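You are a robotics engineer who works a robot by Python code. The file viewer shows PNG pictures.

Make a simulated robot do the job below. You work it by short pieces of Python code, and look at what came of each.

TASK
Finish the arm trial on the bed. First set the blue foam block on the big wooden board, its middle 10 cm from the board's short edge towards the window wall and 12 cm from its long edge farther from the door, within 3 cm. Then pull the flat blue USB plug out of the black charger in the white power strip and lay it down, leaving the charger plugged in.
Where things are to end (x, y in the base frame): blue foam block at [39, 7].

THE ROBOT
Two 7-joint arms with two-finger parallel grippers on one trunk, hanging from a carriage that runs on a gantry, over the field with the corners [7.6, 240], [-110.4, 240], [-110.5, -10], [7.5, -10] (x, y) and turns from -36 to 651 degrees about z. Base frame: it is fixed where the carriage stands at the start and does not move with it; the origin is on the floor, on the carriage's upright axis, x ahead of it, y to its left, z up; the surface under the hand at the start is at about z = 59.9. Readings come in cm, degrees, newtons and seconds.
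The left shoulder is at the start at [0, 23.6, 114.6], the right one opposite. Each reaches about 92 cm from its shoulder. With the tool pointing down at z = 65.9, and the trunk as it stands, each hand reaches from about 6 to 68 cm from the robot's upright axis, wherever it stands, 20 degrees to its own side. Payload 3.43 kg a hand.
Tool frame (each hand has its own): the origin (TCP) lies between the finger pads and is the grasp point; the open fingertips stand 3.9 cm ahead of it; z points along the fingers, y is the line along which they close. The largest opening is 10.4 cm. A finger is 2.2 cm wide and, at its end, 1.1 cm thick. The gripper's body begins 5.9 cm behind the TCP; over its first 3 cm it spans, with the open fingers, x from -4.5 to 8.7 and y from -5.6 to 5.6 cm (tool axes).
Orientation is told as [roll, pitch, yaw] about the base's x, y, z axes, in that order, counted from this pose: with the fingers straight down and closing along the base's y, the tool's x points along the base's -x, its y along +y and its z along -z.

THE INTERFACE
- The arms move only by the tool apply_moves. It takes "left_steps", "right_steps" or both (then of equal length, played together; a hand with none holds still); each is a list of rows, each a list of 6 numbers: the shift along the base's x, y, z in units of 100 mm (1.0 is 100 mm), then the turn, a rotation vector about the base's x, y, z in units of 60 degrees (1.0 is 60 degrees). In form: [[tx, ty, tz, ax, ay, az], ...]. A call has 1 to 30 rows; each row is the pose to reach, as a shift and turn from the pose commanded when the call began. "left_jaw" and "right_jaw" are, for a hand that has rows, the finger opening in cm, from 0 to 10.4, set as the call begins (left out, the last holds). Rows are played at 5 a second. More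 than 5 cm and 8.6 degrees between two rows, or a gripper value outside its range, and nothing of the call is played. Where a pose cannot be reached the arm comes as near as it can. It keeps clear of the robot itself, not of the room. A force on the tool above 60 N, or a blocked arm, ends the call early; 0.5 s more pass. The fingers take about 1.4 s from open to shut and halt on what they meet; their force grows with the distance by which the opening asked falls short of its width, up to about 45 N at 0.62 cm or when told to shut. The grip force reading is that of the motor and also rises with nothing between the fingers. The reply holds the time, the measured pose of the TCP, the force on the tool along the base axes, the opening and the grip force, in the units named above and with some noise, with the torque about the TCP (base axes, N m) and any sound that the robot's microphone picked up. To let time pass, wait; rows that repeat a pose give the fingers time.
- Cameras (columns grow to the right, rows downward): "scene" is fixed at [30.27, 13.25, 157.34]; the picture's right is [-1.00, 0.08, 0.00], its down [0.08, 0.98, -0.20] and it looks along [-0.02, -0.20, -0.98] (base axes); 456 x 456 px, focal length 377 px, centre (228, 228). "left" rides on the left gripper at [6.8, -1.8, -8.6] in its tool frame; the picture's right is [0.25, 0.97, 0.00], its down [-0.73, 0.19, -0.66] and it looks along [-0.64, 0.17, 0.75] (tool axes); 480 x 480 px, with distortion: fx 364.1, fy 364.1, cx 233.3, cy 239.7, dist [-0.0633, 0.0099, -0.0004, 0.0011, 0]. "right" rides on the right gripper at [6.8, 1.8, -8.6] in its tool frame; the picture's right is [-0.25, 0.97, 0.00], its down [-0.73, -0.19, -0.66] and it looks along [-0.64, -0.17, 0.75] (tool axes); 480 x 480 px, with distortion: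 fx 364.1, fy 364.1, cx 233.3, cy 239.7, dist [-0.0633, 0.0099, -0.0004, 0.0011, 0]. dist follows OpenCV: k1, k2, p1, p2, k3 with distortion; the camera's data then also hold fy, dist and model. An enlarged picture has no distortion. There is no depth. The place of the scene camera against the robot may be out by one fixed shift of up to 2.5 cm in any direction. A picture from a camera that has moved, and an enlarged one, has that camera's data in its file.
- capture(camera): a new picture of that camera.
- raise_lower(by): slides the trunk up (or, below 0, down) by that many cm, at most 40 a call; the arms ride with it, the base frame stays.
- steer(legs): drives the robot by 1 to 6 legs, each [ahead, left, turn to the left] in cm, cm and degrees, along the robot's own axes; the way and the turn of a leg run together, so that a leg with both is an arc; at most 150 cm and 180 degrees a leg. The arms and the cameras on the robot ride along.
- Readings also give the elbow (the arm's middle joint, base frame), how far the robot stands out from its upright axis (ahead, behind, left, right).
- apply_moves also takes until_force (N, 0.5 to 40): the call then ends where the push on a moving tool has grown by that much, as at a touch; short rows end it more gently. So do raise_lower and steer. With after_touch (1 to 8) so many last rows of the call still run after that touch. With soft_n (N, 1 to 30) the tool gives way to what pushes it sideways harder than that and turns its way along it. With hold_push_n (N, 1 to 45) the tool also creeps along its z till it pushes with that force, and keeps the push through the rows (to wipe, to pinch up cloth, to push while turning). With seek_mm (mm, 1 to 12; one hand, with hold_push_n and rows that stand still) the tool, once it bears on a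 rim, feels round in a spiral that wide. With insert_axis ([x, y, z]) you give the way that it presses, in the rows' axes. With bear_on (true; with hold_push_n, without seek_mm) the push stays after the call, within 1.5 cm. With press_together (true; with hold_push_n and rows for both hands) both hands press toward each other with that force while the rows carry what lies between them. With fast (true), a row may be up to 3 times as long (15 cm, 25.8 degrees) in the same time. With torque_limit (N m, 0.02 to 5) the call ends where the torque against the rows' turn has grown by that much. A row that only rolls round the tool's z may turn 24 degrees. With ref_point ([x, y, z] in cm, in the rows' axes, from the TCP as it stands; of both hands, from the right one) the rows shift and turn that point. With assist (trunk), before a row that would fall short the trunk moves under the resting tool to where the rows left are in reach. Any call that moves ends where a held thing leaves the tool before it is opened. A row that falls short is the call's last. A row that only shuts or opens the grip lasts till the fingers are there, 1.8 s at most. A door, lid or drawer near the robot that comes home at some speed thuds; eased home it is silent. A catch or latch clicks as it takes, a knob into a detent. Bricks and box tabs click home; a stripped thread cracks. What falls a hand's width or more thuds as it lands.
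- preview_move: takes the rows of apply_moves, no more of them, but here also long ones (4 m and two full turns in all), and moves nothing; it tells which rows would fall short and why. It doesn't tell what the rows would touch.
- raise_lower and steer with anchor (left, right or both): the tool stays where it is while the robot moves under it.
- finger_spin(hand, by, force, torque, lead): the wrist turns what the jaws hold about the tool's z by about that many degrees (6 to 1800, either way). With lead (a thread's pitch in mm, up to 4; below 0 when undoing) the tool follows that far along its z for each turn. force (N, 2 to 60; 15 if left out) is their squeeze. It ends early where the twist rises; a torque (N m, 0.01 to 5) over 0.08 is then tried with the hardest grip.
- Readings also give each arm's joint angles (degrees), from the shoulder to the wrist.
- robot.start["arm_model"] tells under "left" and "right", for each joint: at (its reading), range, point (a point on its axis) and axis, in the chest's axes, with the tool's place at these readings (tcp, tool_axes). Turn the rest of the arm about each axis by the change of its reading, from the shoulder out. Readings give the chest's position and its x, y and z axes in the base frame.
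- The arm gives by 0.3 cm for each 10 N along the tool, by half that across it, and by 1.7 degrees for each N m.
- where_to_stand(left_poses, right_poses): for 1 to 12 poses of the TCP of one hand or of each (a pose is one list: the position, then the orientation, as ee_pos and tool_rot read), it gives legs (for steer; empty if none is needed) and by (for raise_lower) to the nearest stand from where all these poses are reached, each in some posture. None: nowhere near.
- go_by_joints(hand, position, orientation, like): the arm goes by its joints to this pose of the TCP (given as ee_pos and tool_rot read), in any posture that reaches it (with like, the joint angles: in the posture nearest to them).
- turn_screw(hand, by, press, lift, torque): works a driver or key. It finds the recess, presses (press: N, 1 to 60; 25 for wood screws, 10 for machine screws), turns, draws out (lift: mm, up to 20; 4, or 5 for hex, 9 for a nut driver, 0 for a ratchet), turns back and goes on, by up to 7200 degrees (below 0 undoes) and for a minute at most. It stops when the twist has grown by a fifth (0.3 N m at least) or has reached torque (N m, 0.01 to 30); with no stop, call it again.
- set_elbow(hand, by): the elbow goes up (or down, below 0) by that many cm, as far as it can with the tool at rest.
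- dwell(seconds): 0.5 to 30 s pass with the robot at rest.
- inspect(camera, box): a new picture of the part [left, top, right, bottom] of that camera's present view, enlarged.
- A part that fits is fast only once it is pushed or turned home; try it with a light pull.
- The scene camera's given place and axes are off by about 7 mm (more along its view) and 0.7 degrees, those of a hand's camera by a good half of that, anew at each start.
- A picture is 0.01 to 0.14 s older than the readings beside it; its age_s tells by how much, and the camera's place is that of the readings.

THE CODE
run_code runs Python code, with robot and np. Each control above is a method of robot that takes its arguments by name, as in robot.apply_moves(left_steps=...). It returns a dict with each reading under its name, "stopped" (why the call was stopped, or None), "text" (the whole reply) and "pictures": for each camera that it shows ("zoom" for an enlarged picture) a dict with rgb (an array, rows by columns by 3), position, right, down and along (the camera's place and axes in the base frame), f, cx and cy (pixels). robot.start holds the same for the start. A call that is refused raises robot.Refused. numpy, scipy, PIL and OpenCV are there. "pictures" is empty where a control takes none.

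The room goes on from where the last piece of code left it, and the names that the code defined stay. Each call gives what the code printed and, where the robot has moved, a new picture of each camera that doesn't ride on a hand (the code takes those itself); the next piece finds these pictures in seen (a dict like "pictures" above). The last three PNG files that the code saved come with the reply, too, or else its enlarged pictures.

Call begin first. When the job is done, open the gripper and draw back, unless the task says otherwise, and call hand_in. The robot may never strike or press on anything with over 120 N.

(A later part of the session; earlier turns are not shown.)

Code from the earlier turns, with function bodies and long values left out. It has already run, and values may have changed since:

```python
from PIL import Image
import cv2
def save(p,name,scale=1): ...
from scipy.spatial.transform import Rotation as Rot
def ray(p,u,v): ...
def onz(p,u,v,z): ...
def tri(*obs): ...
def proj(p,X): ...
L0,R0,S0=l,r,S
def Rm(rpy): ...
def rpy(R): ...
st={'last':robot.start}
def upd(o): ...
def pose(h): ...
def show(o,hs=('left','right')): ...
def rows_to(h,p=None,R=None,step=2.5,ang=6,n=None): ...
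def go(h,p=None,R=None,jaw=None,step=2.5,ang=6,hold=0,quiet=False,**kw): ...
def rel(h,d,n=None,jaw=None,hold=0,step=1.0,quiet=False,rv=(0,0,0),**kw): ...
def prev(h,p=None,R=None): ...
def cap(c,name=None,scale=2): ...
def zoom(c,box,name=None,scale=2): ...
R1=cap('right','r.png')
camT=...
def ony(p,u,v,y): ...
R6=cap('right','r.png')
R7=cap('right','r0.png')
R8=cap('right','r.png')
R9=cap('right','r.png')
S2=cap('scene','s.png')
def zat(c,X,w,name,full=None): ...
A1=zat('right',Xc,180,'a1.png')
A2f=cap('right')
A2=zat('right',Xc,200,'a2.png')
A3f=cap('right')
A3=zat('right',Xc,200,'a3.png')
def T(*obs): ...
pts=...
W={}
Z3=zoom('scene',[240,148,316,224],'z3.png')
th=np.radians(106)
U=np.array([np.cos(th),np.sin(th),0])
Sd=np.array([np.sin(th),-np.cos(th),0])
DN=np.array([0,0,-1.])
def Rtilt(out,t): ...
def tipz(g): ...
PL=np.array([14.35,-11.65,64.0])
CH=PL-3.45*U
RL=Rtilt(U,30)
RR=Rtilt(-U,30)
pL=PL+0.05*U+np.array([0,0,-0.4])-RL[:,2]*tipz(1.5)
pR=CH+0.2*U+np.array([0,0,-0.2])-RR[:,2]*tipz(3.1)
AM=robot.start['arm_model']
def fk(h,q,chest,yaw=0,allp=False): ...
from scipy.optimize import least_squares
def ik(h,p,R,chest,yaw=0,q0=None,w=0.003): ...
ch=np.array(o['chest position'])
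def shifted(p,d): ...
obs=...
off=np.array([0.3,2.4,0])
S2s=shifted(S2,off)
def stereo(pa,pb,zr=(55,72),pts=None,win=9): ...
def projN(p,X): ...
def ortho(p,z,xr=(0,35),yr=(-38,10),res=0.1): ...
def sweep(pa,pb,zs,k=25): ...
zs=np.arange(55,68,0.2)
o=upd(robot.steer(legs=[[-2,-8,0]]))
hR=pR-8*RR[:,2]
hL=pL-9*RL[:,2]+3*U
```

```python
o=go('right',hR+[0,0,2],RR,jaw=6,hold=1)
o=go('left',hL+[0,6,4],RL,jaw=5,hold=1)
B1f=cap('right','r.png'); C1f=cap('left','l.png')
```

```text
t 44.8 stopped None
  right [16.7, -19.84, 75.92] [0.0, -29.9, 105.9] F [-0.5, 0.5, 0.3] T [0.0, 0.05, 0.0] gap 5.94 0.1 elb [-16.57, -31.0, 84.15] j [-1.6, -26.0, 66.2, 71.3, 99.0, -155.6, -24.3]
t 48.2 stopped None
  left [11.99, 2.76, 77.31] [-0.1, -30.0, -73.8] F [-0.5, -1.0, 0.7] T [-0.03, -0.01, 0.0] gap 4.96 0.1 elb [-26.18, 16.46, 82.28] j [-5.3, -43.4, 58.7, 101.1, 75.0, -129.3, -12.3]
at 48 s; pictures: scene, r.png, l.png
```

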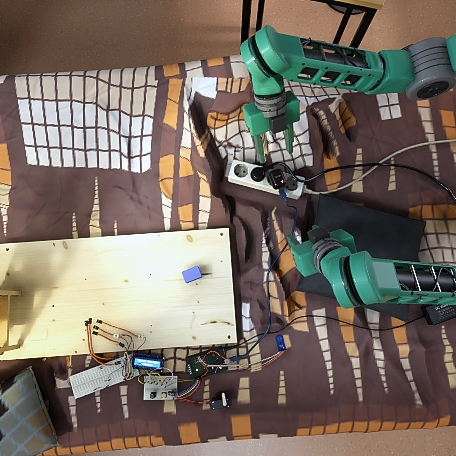

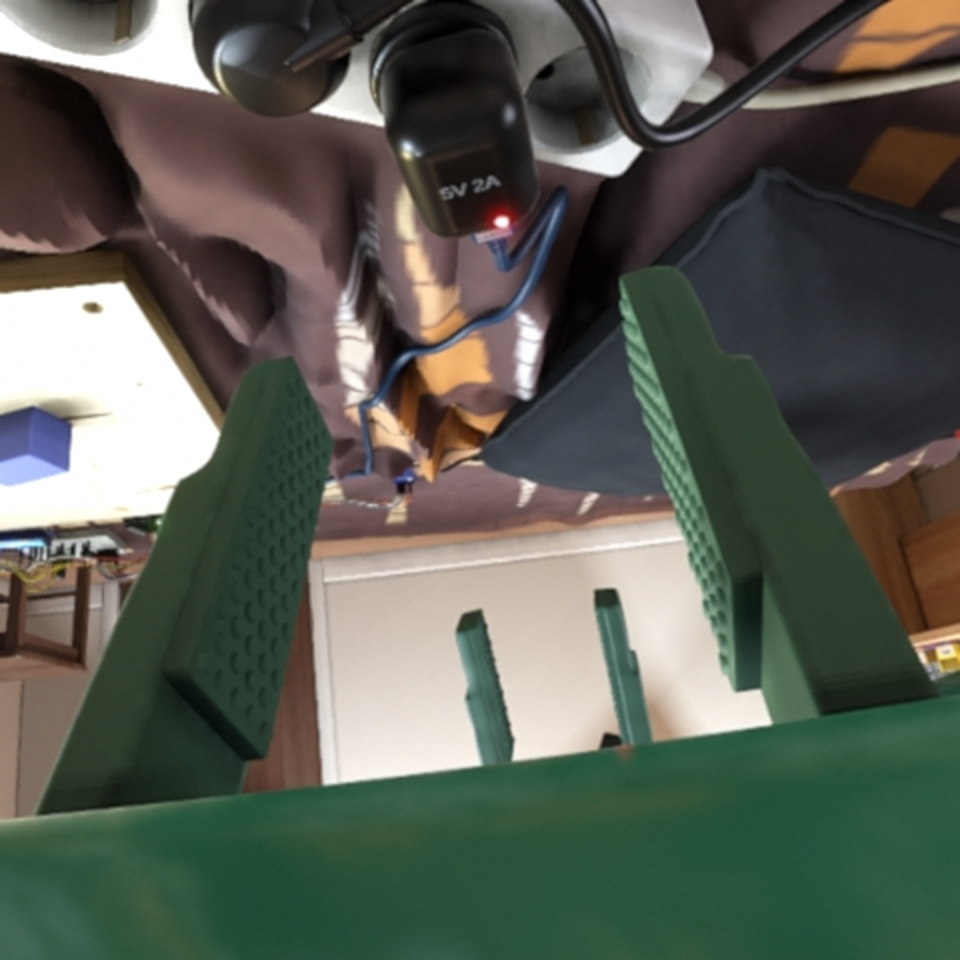

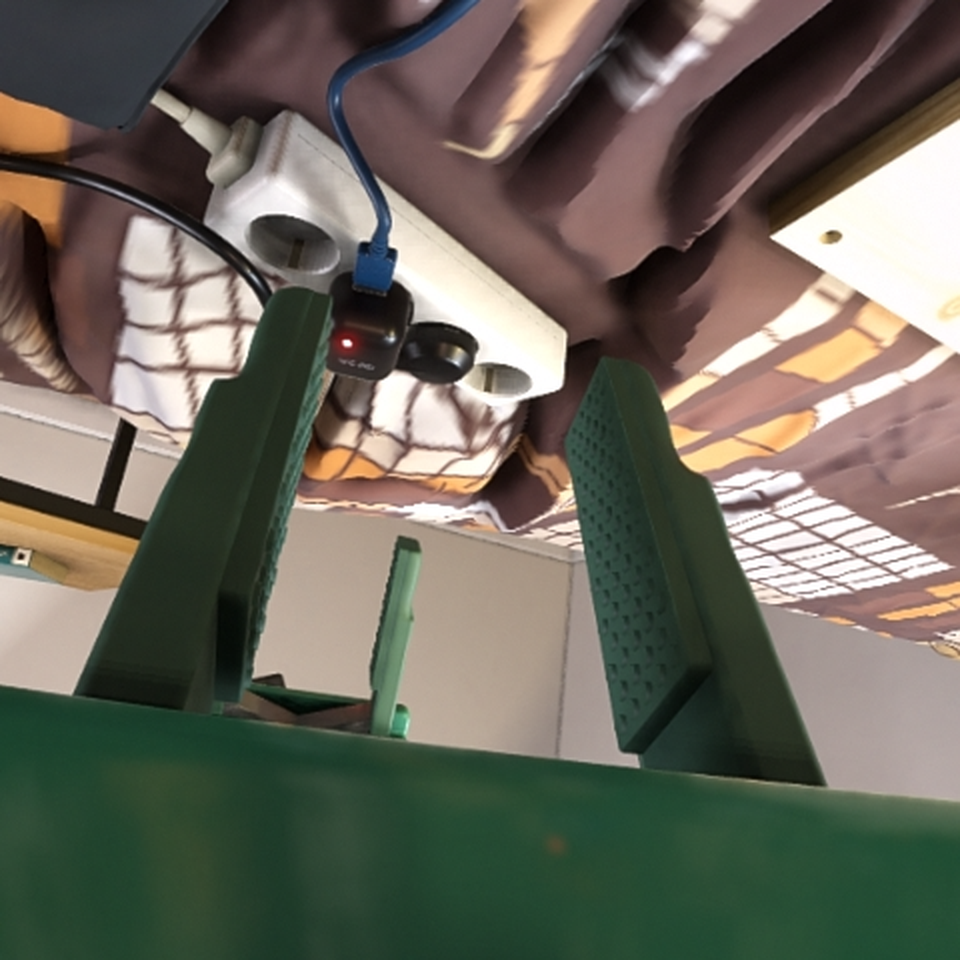

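```python
C1=zat('left',PL-U,130,'c1.png',C1f)
o=go('right',pR-4.5*RR[:,2],RR,step=1.2,hold=1)
o=go('left',pL-5*RL[:,2]+1.0*U,RL,jaw=4,step=1.5,hold=2)
B2f=cap('right'); C2f=cap('left')
B2=zat('right',CH,260,'b2.png',B2f); C2=zat('left',PL-U*0.5,200,'c2.png',C2f)
for nm,p in (('C1',C1),('B2',B2),('C2',C2)): print(nm,{k:(proj(p,v)*2).round(0) for k,v in W.items()})
```

```text
t 49.6 stopped None
  right [16.24, -18.01, 70.68] [0.0, -30.0, 106.3] F [-0.2, -0.2, 0.5] T [0.0, 0.03, 0.03] gap 5.94 0.1 elb [-17.77, -30.84, 82.01] j [-3.9, -23.2, 54.0, 76.1, 88.2, -143.8, -35.1]
t 52.0 stopped None
  left [13.16, -7.29, 69.72] [0.4, -30.0, -74.5] F [0.1, 0.8, 0.1] T [-0.01, 0.01, -0.04] gap 3.97 0.0 elb [-24.51, 16.38, 80.52] j [-21.4, -34.2, 48.1, 93.5, 57.4, -107.0, -15.9]
C1 {'led': array([393., 727.]), 'A apex': array([374., 804.]), '5 corner': array([488., 821.]), 'plug top front -x': array([430., 490.]), 'plug top front +x': array([542., 526.]), 'plug top rear +x': array([570., 428.]), 'plug top rear -x': array([444., 388.]), 'relief end': array([516., 332.]), 'hole': array([303., 265.]), 'bplug apex': array([682., 837.]), 'bplug ring': array([412., 776.])}
B2 {'led': array([557., 637.]), 'A apex': array([537., 561.]), '5 corner': array([431., 608.]), 'plug top front -x': array([555., 539.]), 'plug top front +x': array([470., 571.]), 'plug top rear +x': array([495., 638.]), 'plug top rear -x': array([578., 612.]), 'relief end': array([552., 655.]), 'hole': array([649., 278.]), 'bplug apex': array([ 71., 323.]), 'bplug ring': array([392., 126.])}
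C2 {'led': array([375., 763.]), 'A apex': array([347., 824.]), '5 corner': array([463., 841.]), 'plug top front -x': array([413., 518.]), 'plug top front +x': array([531., 554.]), 'plug top rear +x': array([579., 460.]), 'plug top rear -x': array([442., 419.]), 'relief end': array([532., 360.]), 'hole': array([271., 280.]), 'bplug apex': array([624., 815.]), 'bplug ring': array([366., 758.])}
at 52 s; pictures: scene, c1.png, b2.png, c2.png
```

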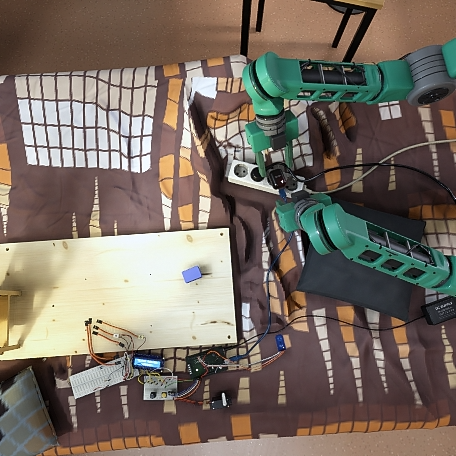

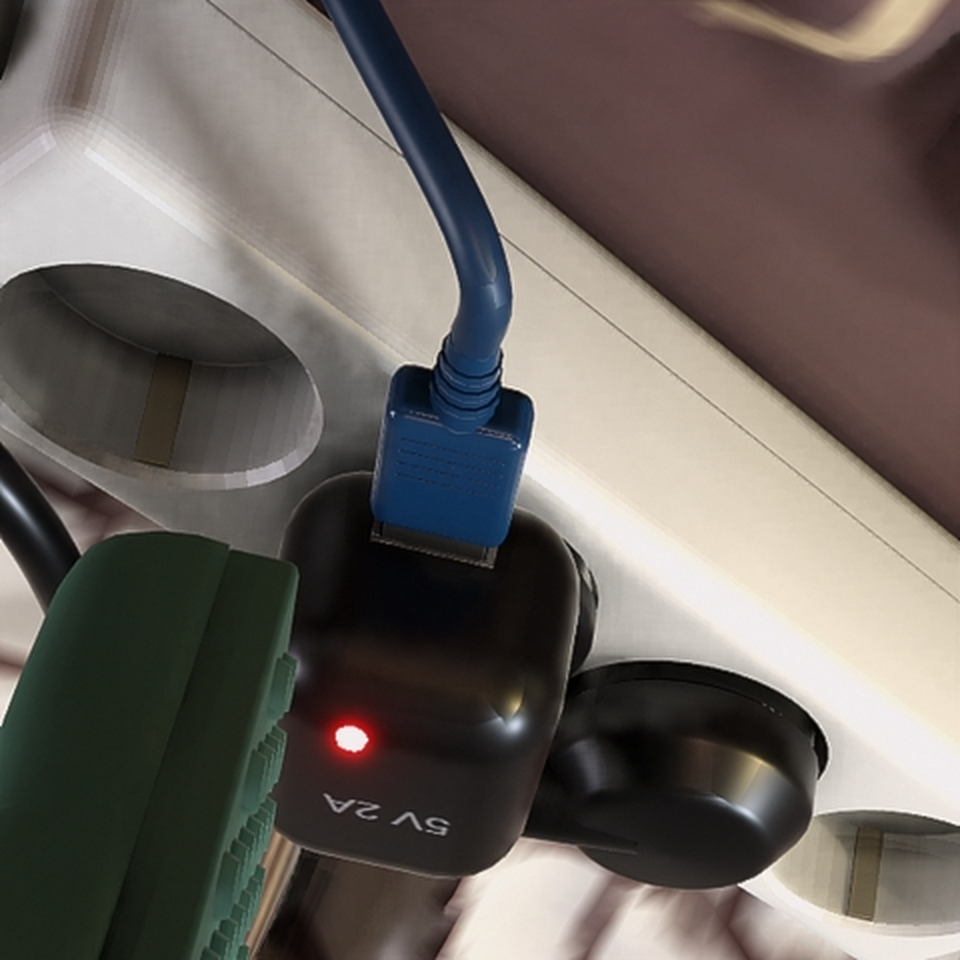

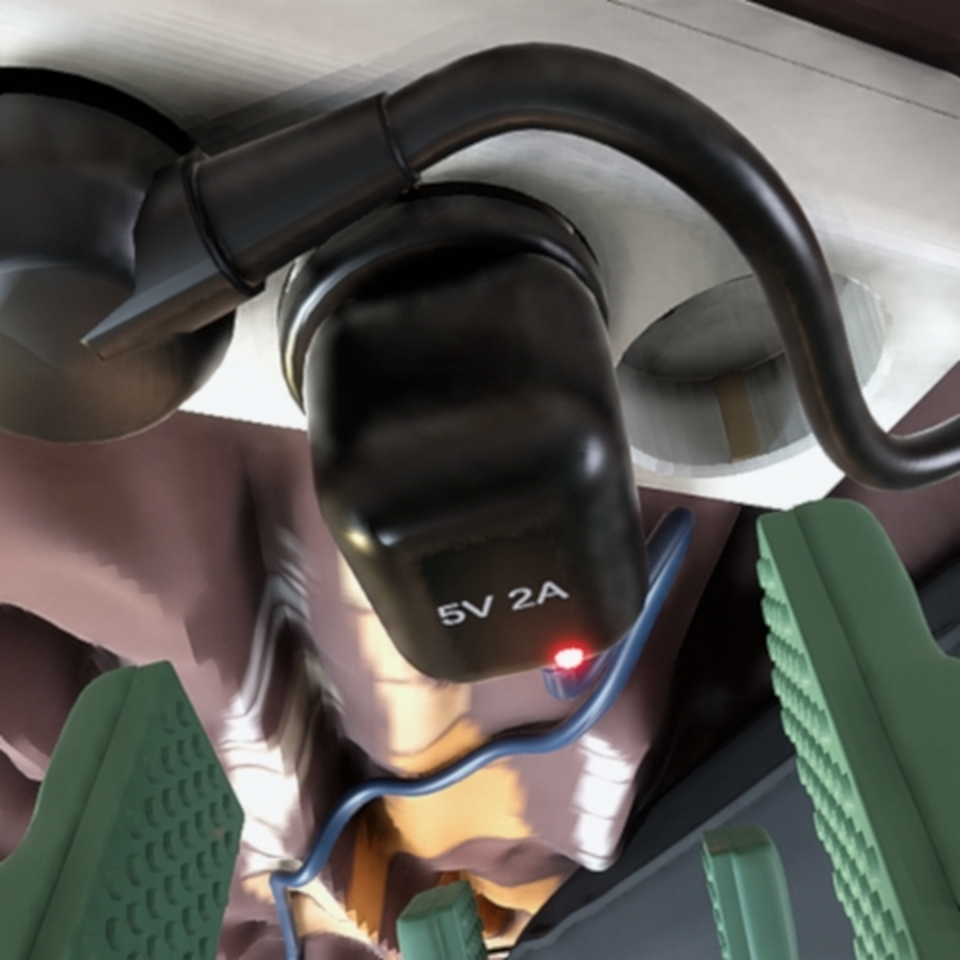

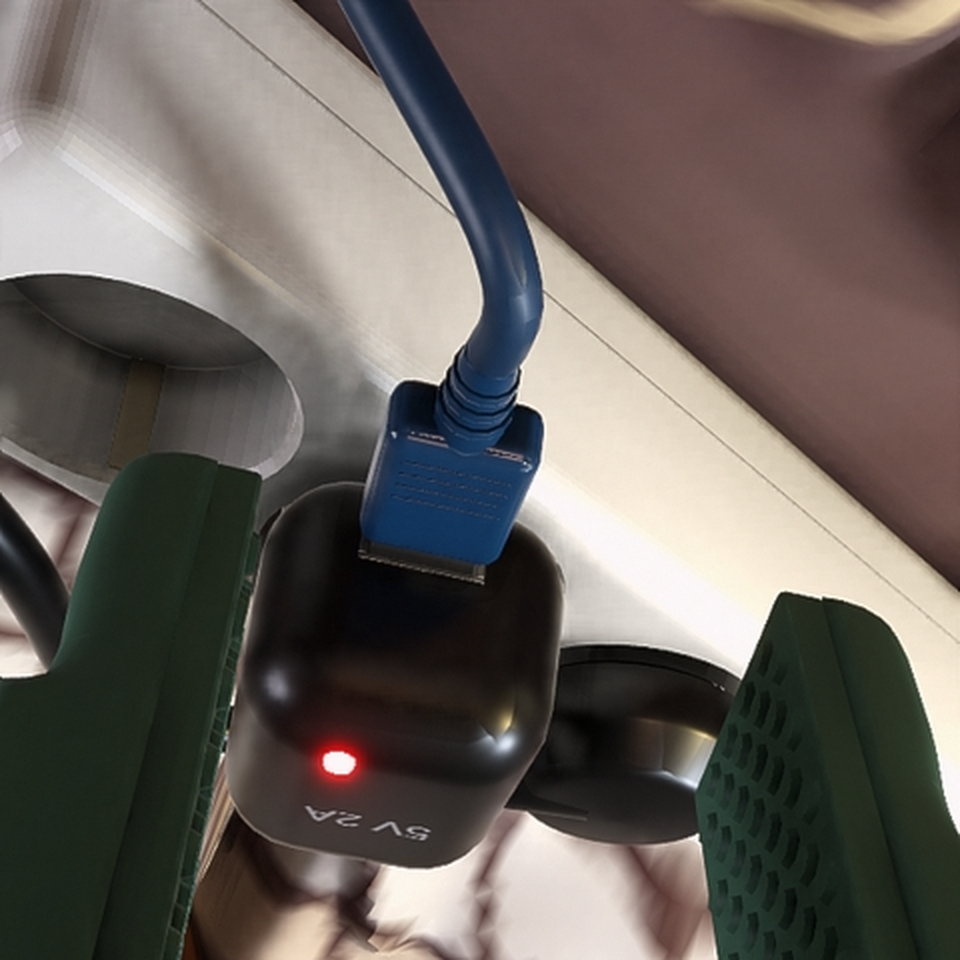

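```python
print({k:v for k,v in B2.items() if k!='rgb'})
def nomcam(h):
    c=camT[h]; return c['position'],np.c_[c['right'],c['down'],c['along']]
def corr(p,dx):
    Rc=np.c_[p['right'],p['down'],p['along']]; q=dict(p)
    q['position']=np.array(p['position'])+Rc@dx[:3]; Rn=Rc@Rot.from_rotvec(np.radians(dx[3:6])).as_matrix()
    q['right'],q['down'],q['along']=Rn.T; return q
def intool(p,h):
    q=dict(p); q.update({k:camT[h][k] for k in ('position','right','down','along')}); return q
OB=[]
for k,v in pts.items():
    if k in('relief end','bplug ring'): continue
    for p,q in zip((A1,A2,A3),v): OB.append((k,'right',p,q,1.0 if 'plug top' not in k else 0.4))
OB+=[('led','right',B2,(569,657),1),('A apex','right',B2,(548,580),1),('5 corner','right',B2,(440,623),.7),('bplug apex','right',B2,(93,350),.7),('led','right',B1f,(502,221),1),
('led','left',C1,(351,739),1),('A apex','left',C1,(333,795),0.0),('led','left',C2,(338,763),1),
('plug top front -x','left',C1,(376,515),.4),('plug top front +x','left',C1,(498,546),.4),('plug top rear +x','left',C1,(519,446),.4),('plug top rear -x','left',C1,(392,414),.4),
('plug top front -x','left',C2,(365,535),.4),('plug top front +x','left',C2,(494,564),.4),('plug top rear +x','left',C2,(529,467),.4),('plug top rear -x','left',C2,(394,434),.4),
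('bplug apex','left',C1,(637,846),.5),('bplug apex','left',C2,(586,815),.5),
('bh','left',C1f,(830,237),1),('bh','right',B1f,(92,308),1),('bh','right',A3f,(795,521),1),('bh','right',R9,(653,418),1),('bh','right',R0,(754,38),1),
('bc','left',C1f,(770,236),.7),('bc','right',B1f,(124,282),.7),('bc','right',A3f,(751,505),.7),('bc','right',R9,(615,393),.7),
('dot','left',L0,(199,280),1),('dot','right',R1,(834,44),1),('dot','right',R8,(421,471),1),('dot','right',R6,(426,589),1),('dot','right',R7,(413,643),1),
('k1','left',L0,(282,67),1),('k1','right',R8,(547,154),1),('k1','right',R6,(595,238),1),('k1','right',R7,(588,279),1),
('k2','left',L0,(379,88),1),('k2','right',R8,(707,158),1),('k2','right',R6,(799,245),1),('k2','right',R7,(815,283),1),
('k3','left',L0,(426,333),1),('k3','right',R6,(815,608),1),('k3','right',R7,(828,655),1)]
OB=[x for x in OB if x[4]>0]
FO=[('right',R0,10.4,1,-1,(197,361)),('right',R0,10.4,-1,-1,(244,438)),('right',R0,10.4,1,1,(738,229)),('right',R0,10.4,-1,1,(740,328)),
('right',R0,7.01,1,-1,(268,358)),('right',R0,7.01,-1,-1,(311,441)),('right',R0,7.01,1,1,(650,267)),
('right',R0,6.05,1,-1,(290,356)),('right',R0,6.05,-1,-1,(332,442)),('right',R0,6.05,1,1,(624,276)),
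('right',B2,5.94,1,-1,(167,660)),('right',B2,5.94,-1,-1,(244,820)),('right',B2,5.94,1,1,(757,517)),
('left',L0,10.38,1,-1,(192,239)),('left',L0,10.38,1,1,(720,361)),('left',L0,10.38,-1,1,(674,436)),
('left',L0,4.96,1,-1,(331,297)),('left',L0,4.96,1,1,(606,356)),('left',L0,4.96,-1,1,(565,442)),
('left',C2,3.97,1,-1,(262,475)),('left',C2,3.97,1,1,(782,592)),('left',C2,3.97,-1,1,(697,790)),('left',C1,4.96,1,-1,(298,565))]
def bundle(OB,FO):
    names=sorted({x[0] for x in OB}); views=list({id(x[2]):x[2] for x in OB}.keys())
    X0=np.array([T(*[(x[2],*x[3]) for x in OB if x[0]==n])[0] for n in names])
    def un(v): return {'left':v[:6],'right':v[6:12]},v[12:16],v[16:16+3*len(names)].reshape(-1,3),v[16+3*len(names):].reshape(-1,6)
    def f(v):
        D,g,X,V=un(v); r=[]
        for n,h,p,q,w in OB:
            r+=list((proj(corr(p,D[h]+V[views.index(id(p))]),X[names.index(n)])-np.array(q)/2)/p['f']*364*w/0.5)
        for h,p,gap,sx,sy,q in FO:
            r+=list((proj(corr(intool(p,h),D[h]),[sx*g[0],sy*(gap/2+g[1]),g[2]-(10.4-gap)*g[3]])-np.array(q)/2)/p['f']*364/1.0)
        for h in D: r+=list(D[h][:3]/0.3)+list(D[h][3:]/0.5)
        r+=list((g-[1.05,0.03,3.85,0.19])/[.1,.1,.1,.1]); r+=list((V/[.05,.05,.05,.1,.1,.1]).ravel())
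        return np.array(r)
    s=least_squares(f,np.r_[np.zeros(12),1.05,0,3.85,.19,X0.ravel(),np.zeros(6*len(views))],loss='soft_l1')
    D,g,X,V=un(s.x); print('rms',np.sqrt(np.mean(s.fun**2)),D,g)
    return D,g,dict(zip(names,X))
D,g,W2=bundle(OB,FO)
for k,v in W2.items(): print(k,v)
```

```text
{'position': array([ 17.44, -28.38,  74.89]), 'right': array([-0.99, -0.06,  0.13]), 'down': array([0.1 , 0.35, 0.93]), 'along': array([-0.1 ,  0.94, -0.34]), 'f': 649.6, 'cx': 241.2, 'cy': 441.2, 'age_s': 0.017}
rms 0.4268424230049145 {'left': array([ 0.06, -0.23, -0.61, -0.07,  0.47,  0.41]), 'right': array([-0.  , -0.16, -0.18,  0.29,  0.01,  0.33])} [1.04 0.07 3.86 0.18]
5 corner [ 15.87 -15.02  66.48]
A apex [ 14.64 -15.71  66.45]
bc [28.48 -4.19 59.98]
bh [30.43 -2.64 60.03]
bplug apex [ 19.38 -17.51  64.36]
dot [49.55  6.57 59.93]
hole [ 12.02 -14.07  60.89]
k1 [37.75  9.97 60.  ]
k2 [37.58 14.48 60.03]
k3 [49.75 19.46 59.99]
led [ 14.16 -13.88  66.45]
plug top front +x [ 14.95 -12.22  64.33]
plug top front -x [ 13.64 -12.64  64.29]
plug top rear +x [ 14.42 -10.35  64.35]
plug top rear -x [ 13.1  -10.75  64.3 ]
at 52 s; pictures: none, as the robot has not moved
```

```python
PLt=np.mean([W2[k] for k in W2 if k.startswith('plug top')],0); print(PLt)
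PL=PLt-[0,0,0.38]; UP=np.array([0,0,1.])
def loc(X): d=np.array(X)-PL; return np.array([d@Sd,d@U,d[2]])
for k in ('led','A apex','5 corner','bplug apex'): print(k,loc(W2[k]))
def drawbox(im,p,c,ax,hs,col):
    C=[c+ax@(np.array([i,j,k])*hs) for i in(-1,1) for j in(-1,1) for k in(-1,1)]
    uv=[tuple(np.round(proj(p,x)*2).astype(int).tolist()) for x in C]
    for i in range(8):
        for b_ in(1,2,4):
            if not i&b_: cv2.line(im,uv[i],uv[i|b_],col,1,cv2.LINE_AA)
def big(p): return np.ascontiguousarray(cv2.resize(p['rgb'],None,fx=2,fy=2,interpolation=cv2.INTER_CUBIC))
AX=np.c_[Sd,U,UP]
CHc=PL-3.45*U; CHc[2]=64.75
for nm,p,h in(('o1.png',A1,'right'),('o2.png',B2,'right'),('o3.png',C2,'left')):
    im=big(p); q=corr(p,D[h])
    drawbox(im,q,PL,AX,np.array([.78,1.05,.38]),(255,255,0)); drawbox(im,q,CHc,AX,np.array([1.55,2.1,1.7]),(0,255,0))
    Image.fromarray(im).save(nm)
```

```text
[ 14.03 -11.49  64.32]
led [-0.53 -2.33  2.51]
A apex [-0.58 -4.22  2.52]
5 corner [ 0.8  -3.9   2.55]
bplug apex [ 3.49 -7.26  0.42]
at 52 s; pictures: o1.png, o2.png, o3.png
```

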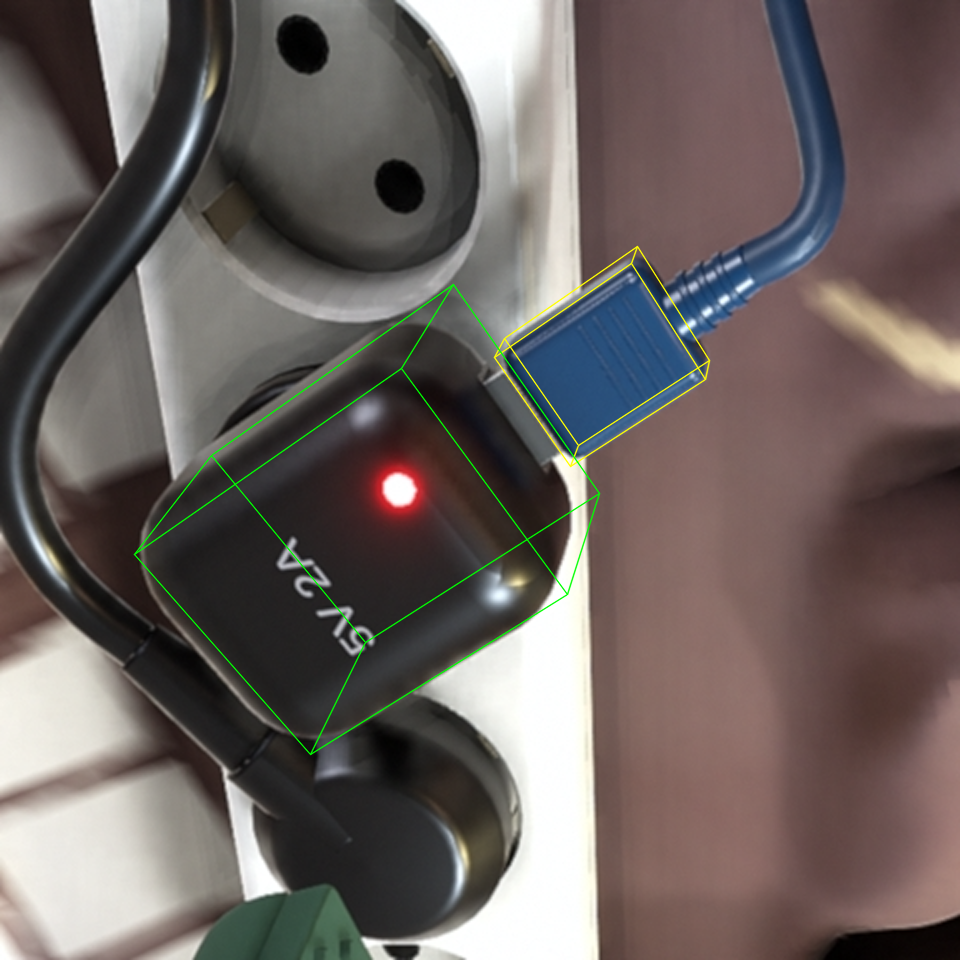

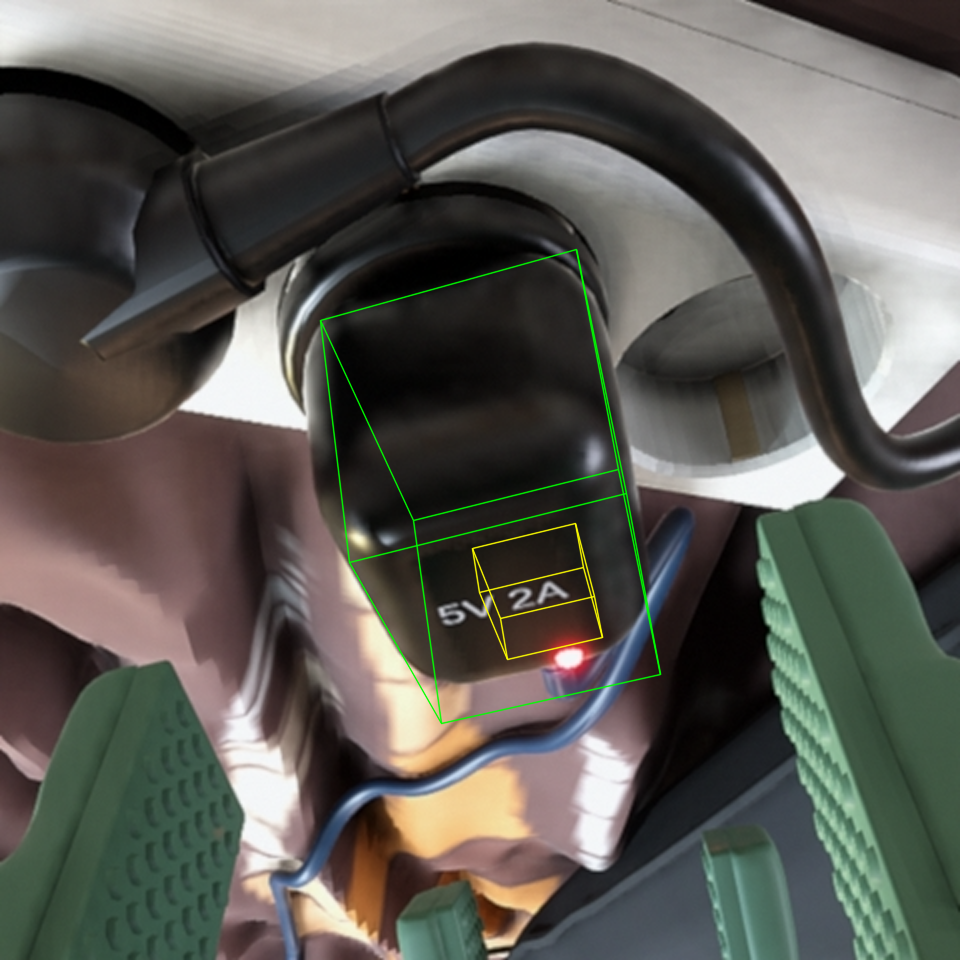

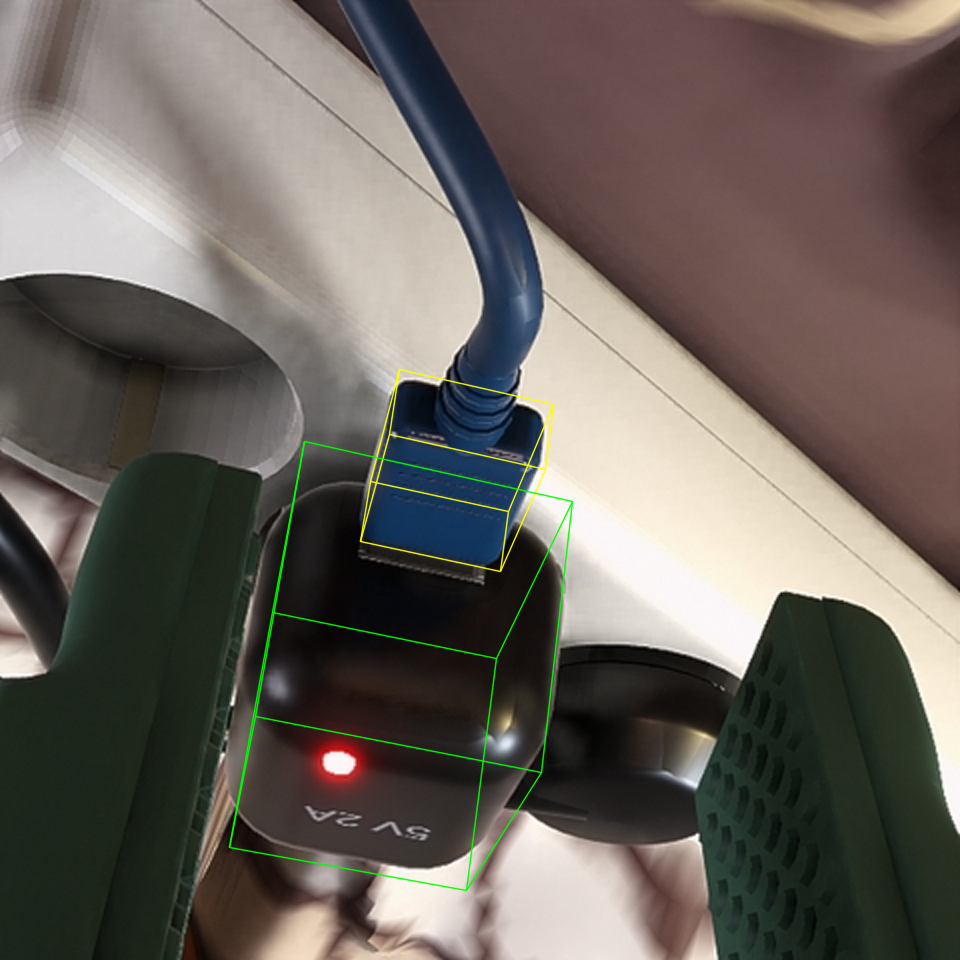

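```python
def tipz(g): return 3.86-(10.4-g)*0.18
def err(h,p,R):
    a,b=pose(h); d=a-p; print(h,'err s,u,z',np.array([d@Sd,d@U,d[2]]),'rot',Rot.from_matrix(b@R.T).as_rotvec(degrees=True)@AX)
Rroll=Rot.from_rotvec(-U*np.radians(1.0)).as_matrix(); print(Rroll@Sd)
RL=Rroll@Rtilt(U,30); RR=Rroll@Rtilt(-U,30)
tR=PL-3.35*U+0.06*Sd; tR[2]=64.7; pR=tR-RR[:,2]*tipz(3.3)
o=go('right',pR-3.5*RR[:,2],RR,jaw=4.7,step=0.7,hold=3); err('right',pR-3.5*RR[:,2],RR)
o=go('right',pR-1.5*RR[:,2],RR,step=0.5,hold=1,until_force=3); err('right',pR-1.5*RR[:,2],RR)
B3=zat('right',CHc+[0,0,1],300,'b3.png')
Z4=zoom('scene',[240,148,316,224],'z4.png')
```

```text
[0.96 0.28 0.02]
t 53.1 stopped None
  right [15.61, -17.6, 70.06] [-0.9, -30.3, 106.2] F [0.6, -0.3, -0.2] T [-0.03, 0.01, 0.02] gap 4.64 0.4 elb [-18.6, -31.13, 81.39] j [-4.4, -24.2, 52.0, 78.6, 85.8, -140.3, -37.5]
right err s,u,z [-0.13  0.08  0.09] rot [ 0.3   0.22 -0.25]
t 54.6 stopped None
  right [15.62, -16.88, 68.26] [-1.2, -29.6, 107.0] F [0.3, -0.4, 0.8] T [0.02, 0.0, -0.01] gap 4.64 0.1 elb [-19.04, -30.91, 81.02] j [-5.9, -23.3, 49.0, 78.9, 81.9, -136.3, -40.9]
right err s,u,z [ 0.05 -0.23  0.03] rot [-0.39 -0.04  0.4 ]
at 55 s; pictures: scene, b3.png, z4.png
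```

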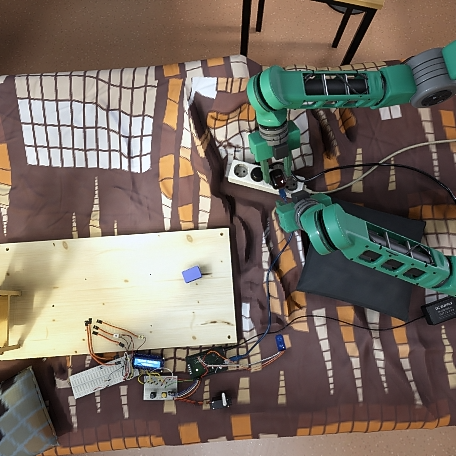

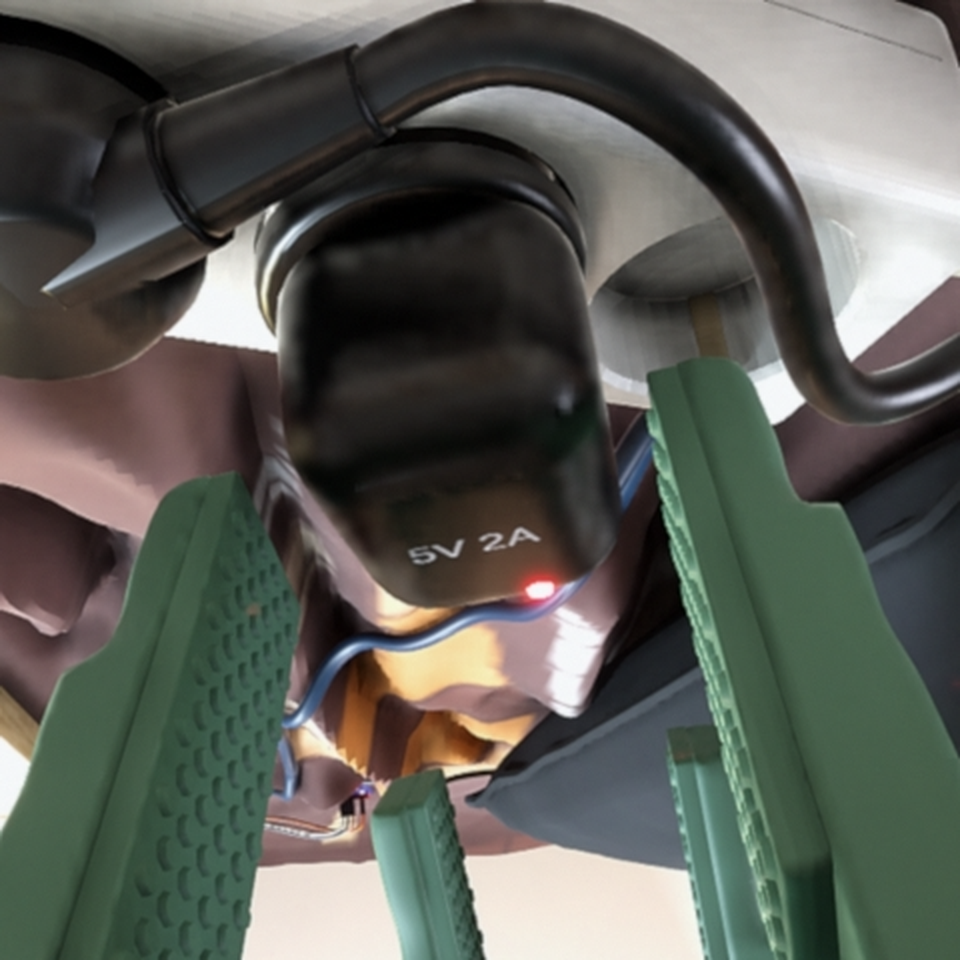

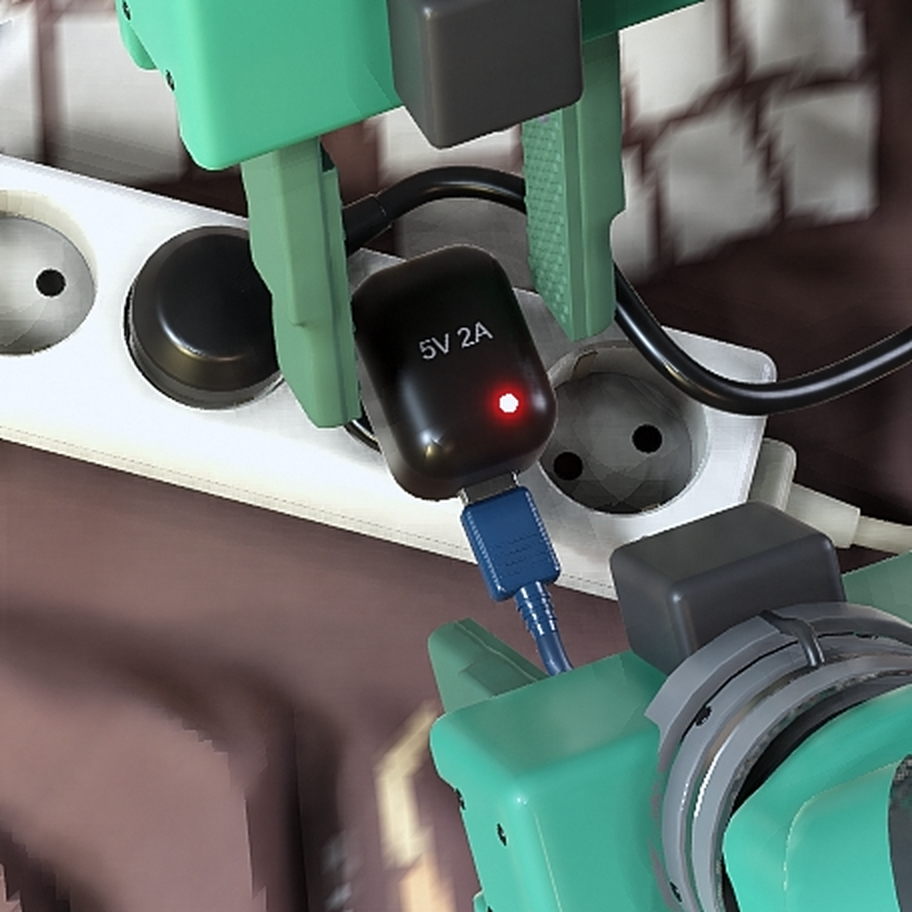

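```python
a_,_=pose('right')
o=rel('right',pR-a_-0.1*U,step=0.4,hold=2,until_force=3); err('right',pR,RR)
tL=PL+0.1*U; tL[2]=63.55; pL=tL-RL[:,2]*tipz(1.4)
print(pL); prev('left',pL,RL)
o=go('left',pL-2.5*RL[:,2]+0.3*U,RL,jaw=2.8,step=0.5,hold=2); err('left',pL-2.5*RL[:,2]+0.3*U,RL)
C3=zat('left',PL-U*0.5,200,'c3.png'); B4=zat('right',CHc+[0,0,1],300,'b4.png')
```

```text
t 56.0 stopped None
  right [15.31, -15.9, 66.98] [-1.2, -29.6, 106.9] F [-0.2, -0.6, -0.4] T [0.02, -0.01, 0.01] gap 4.64 0.0 elb [-19.24, -30.92, 80.47] j [-7.1, -23.0, 47.0, 79.2, 79.3, -132.9, -42.8]
right err s,u,z [-0.    0.05  0.04] rot [-0.39 -0.04  0.3 ]
[ 13.66 -10.33  65.49]
every row is in reach
t 57.7 stopped None
  left [13.33, -8.85, 67.55] [0.9, -30.1, -74.4] F [-0.2, -0.2, 0.4] T [0.01, 0.02, -0.04] gap 2.78 0.1 elb [-24.33, 16.48, 80.92] j [-23.8, -32.6, 45.6, 91.6, 53.8, -101.5, -17.3]
left err s,u,z [ 0.13 -0.04 -0.1 ] rot [-0.1   0.22  0.05]
at 58 s; pictures: scene, c3.png, b4.png
```

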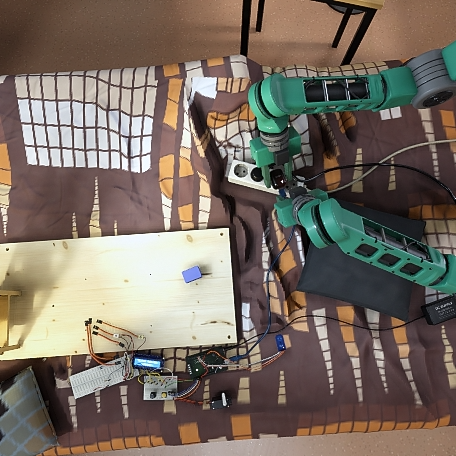

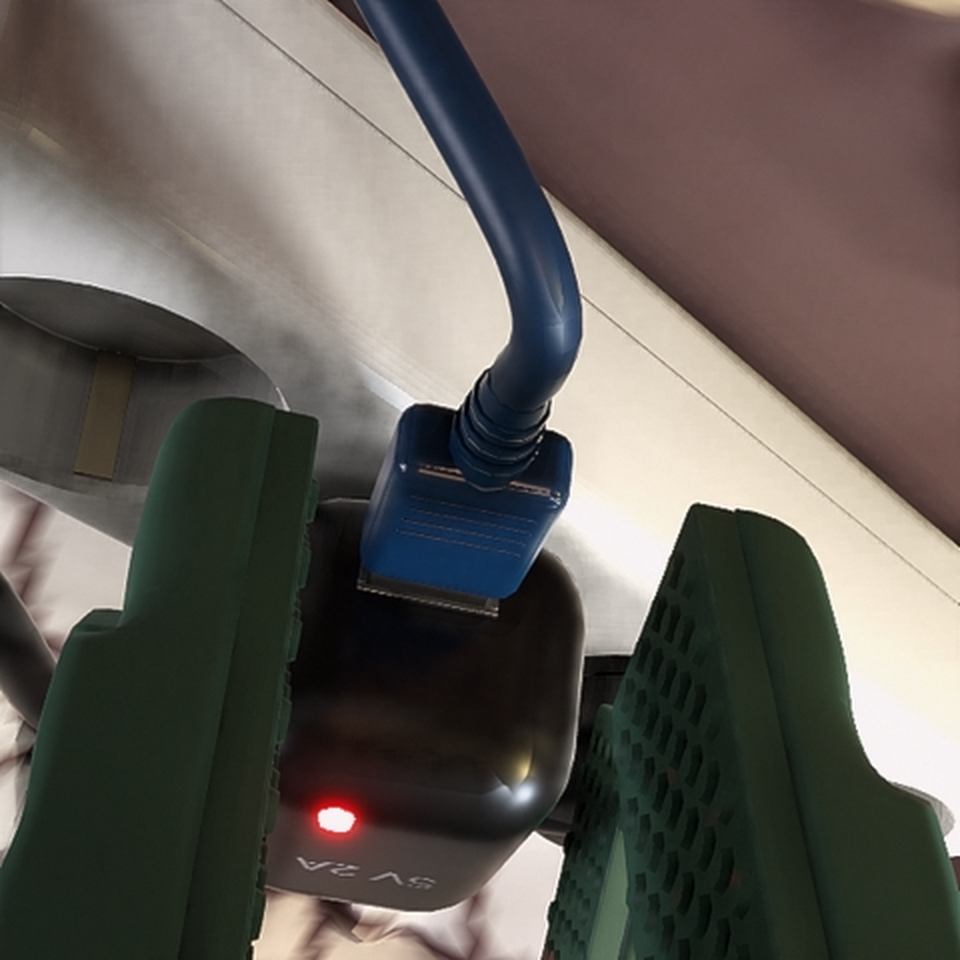

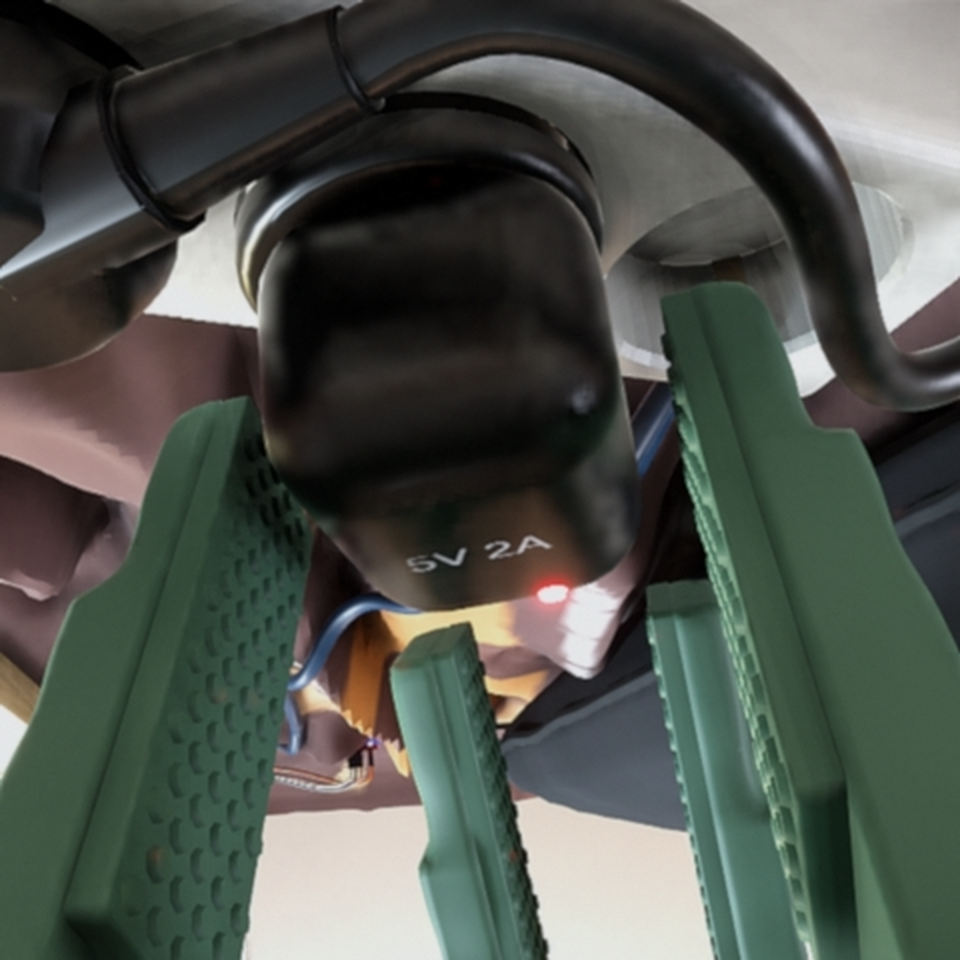

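```python
def FL(o,h): return np.array(o[h+'_force'])@AX, np.array(o[h+'_torque'])@AX
def rep(o):
    print('t',o['t'],o['stopped'])
    for h in('left','right'):
        F,Tq=FL(o,h); print('  ',h,'pos',loc(o[h+'_ee_pos']),'F(s,u,z)',F,'T',Tq,'gap',o[h+'_finger_gap'],o[h+'_gripper_force'])
    for ln in o['text'].split('\n'):
        k=ln.split(':')[0]
        if k not in o and not ln.startswith('at '): print('  >',ln)
for j in (3.7,3.35,3.0):
    o=rel('right',[0,0,0],n=1,jaw=j,hold=4,quiet=True); rep(o)
    if o['right_gripper_force']>8 or np.linalg.norm(o['right_force'])>5: break
B5=zat('right',CHc+[0,0,1],300,'b5.png'); C4=zat('left',PL-U*0.5,200,'c4.png')
```

```text
t 59.3 None
   left pos [0.06 2.75 3.61] F(s,u,z) [0.01 0.41 0.1 ] T [-0.02 -0.05 -0.01] gap 2.78 0.0
   right pos [ 0.   -4.65  3.02] F(s,u,z) [ 0.37 -0.52  0.3 ] T [-0.01  0.    0.  ] gap 3.68 0.1
t 60.5 None
   left pos [0.06 2.75 3.61] F(s,u,z) [-0.34 -0.11  0.9 ] T [-0.01 -0.02 -0.02] gap 2.78 0.1
   right pos [ 0.   -4.65  3.01] F(s,u,z) [0.63 0.03 0.3 ] T [-0.01  0.03 -0.01] gap 3.44 2.3
t 62.1 None
   left pos [0.07 2.76 3.61] F(s,u,z) [ 0.38 -0.84 -0.5 ] T [-0.01  0.01  0.01] gap 2.78 0.0
   right pos [ 0.   -4.64  3.  ] F(s,u,z) [ 0.12  0.07 -1.7 ] T [-0.03 -0.01  0.  ] gap 3.44 23.6
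at 62 s; pictures: scene, b5.png, c4.png
```

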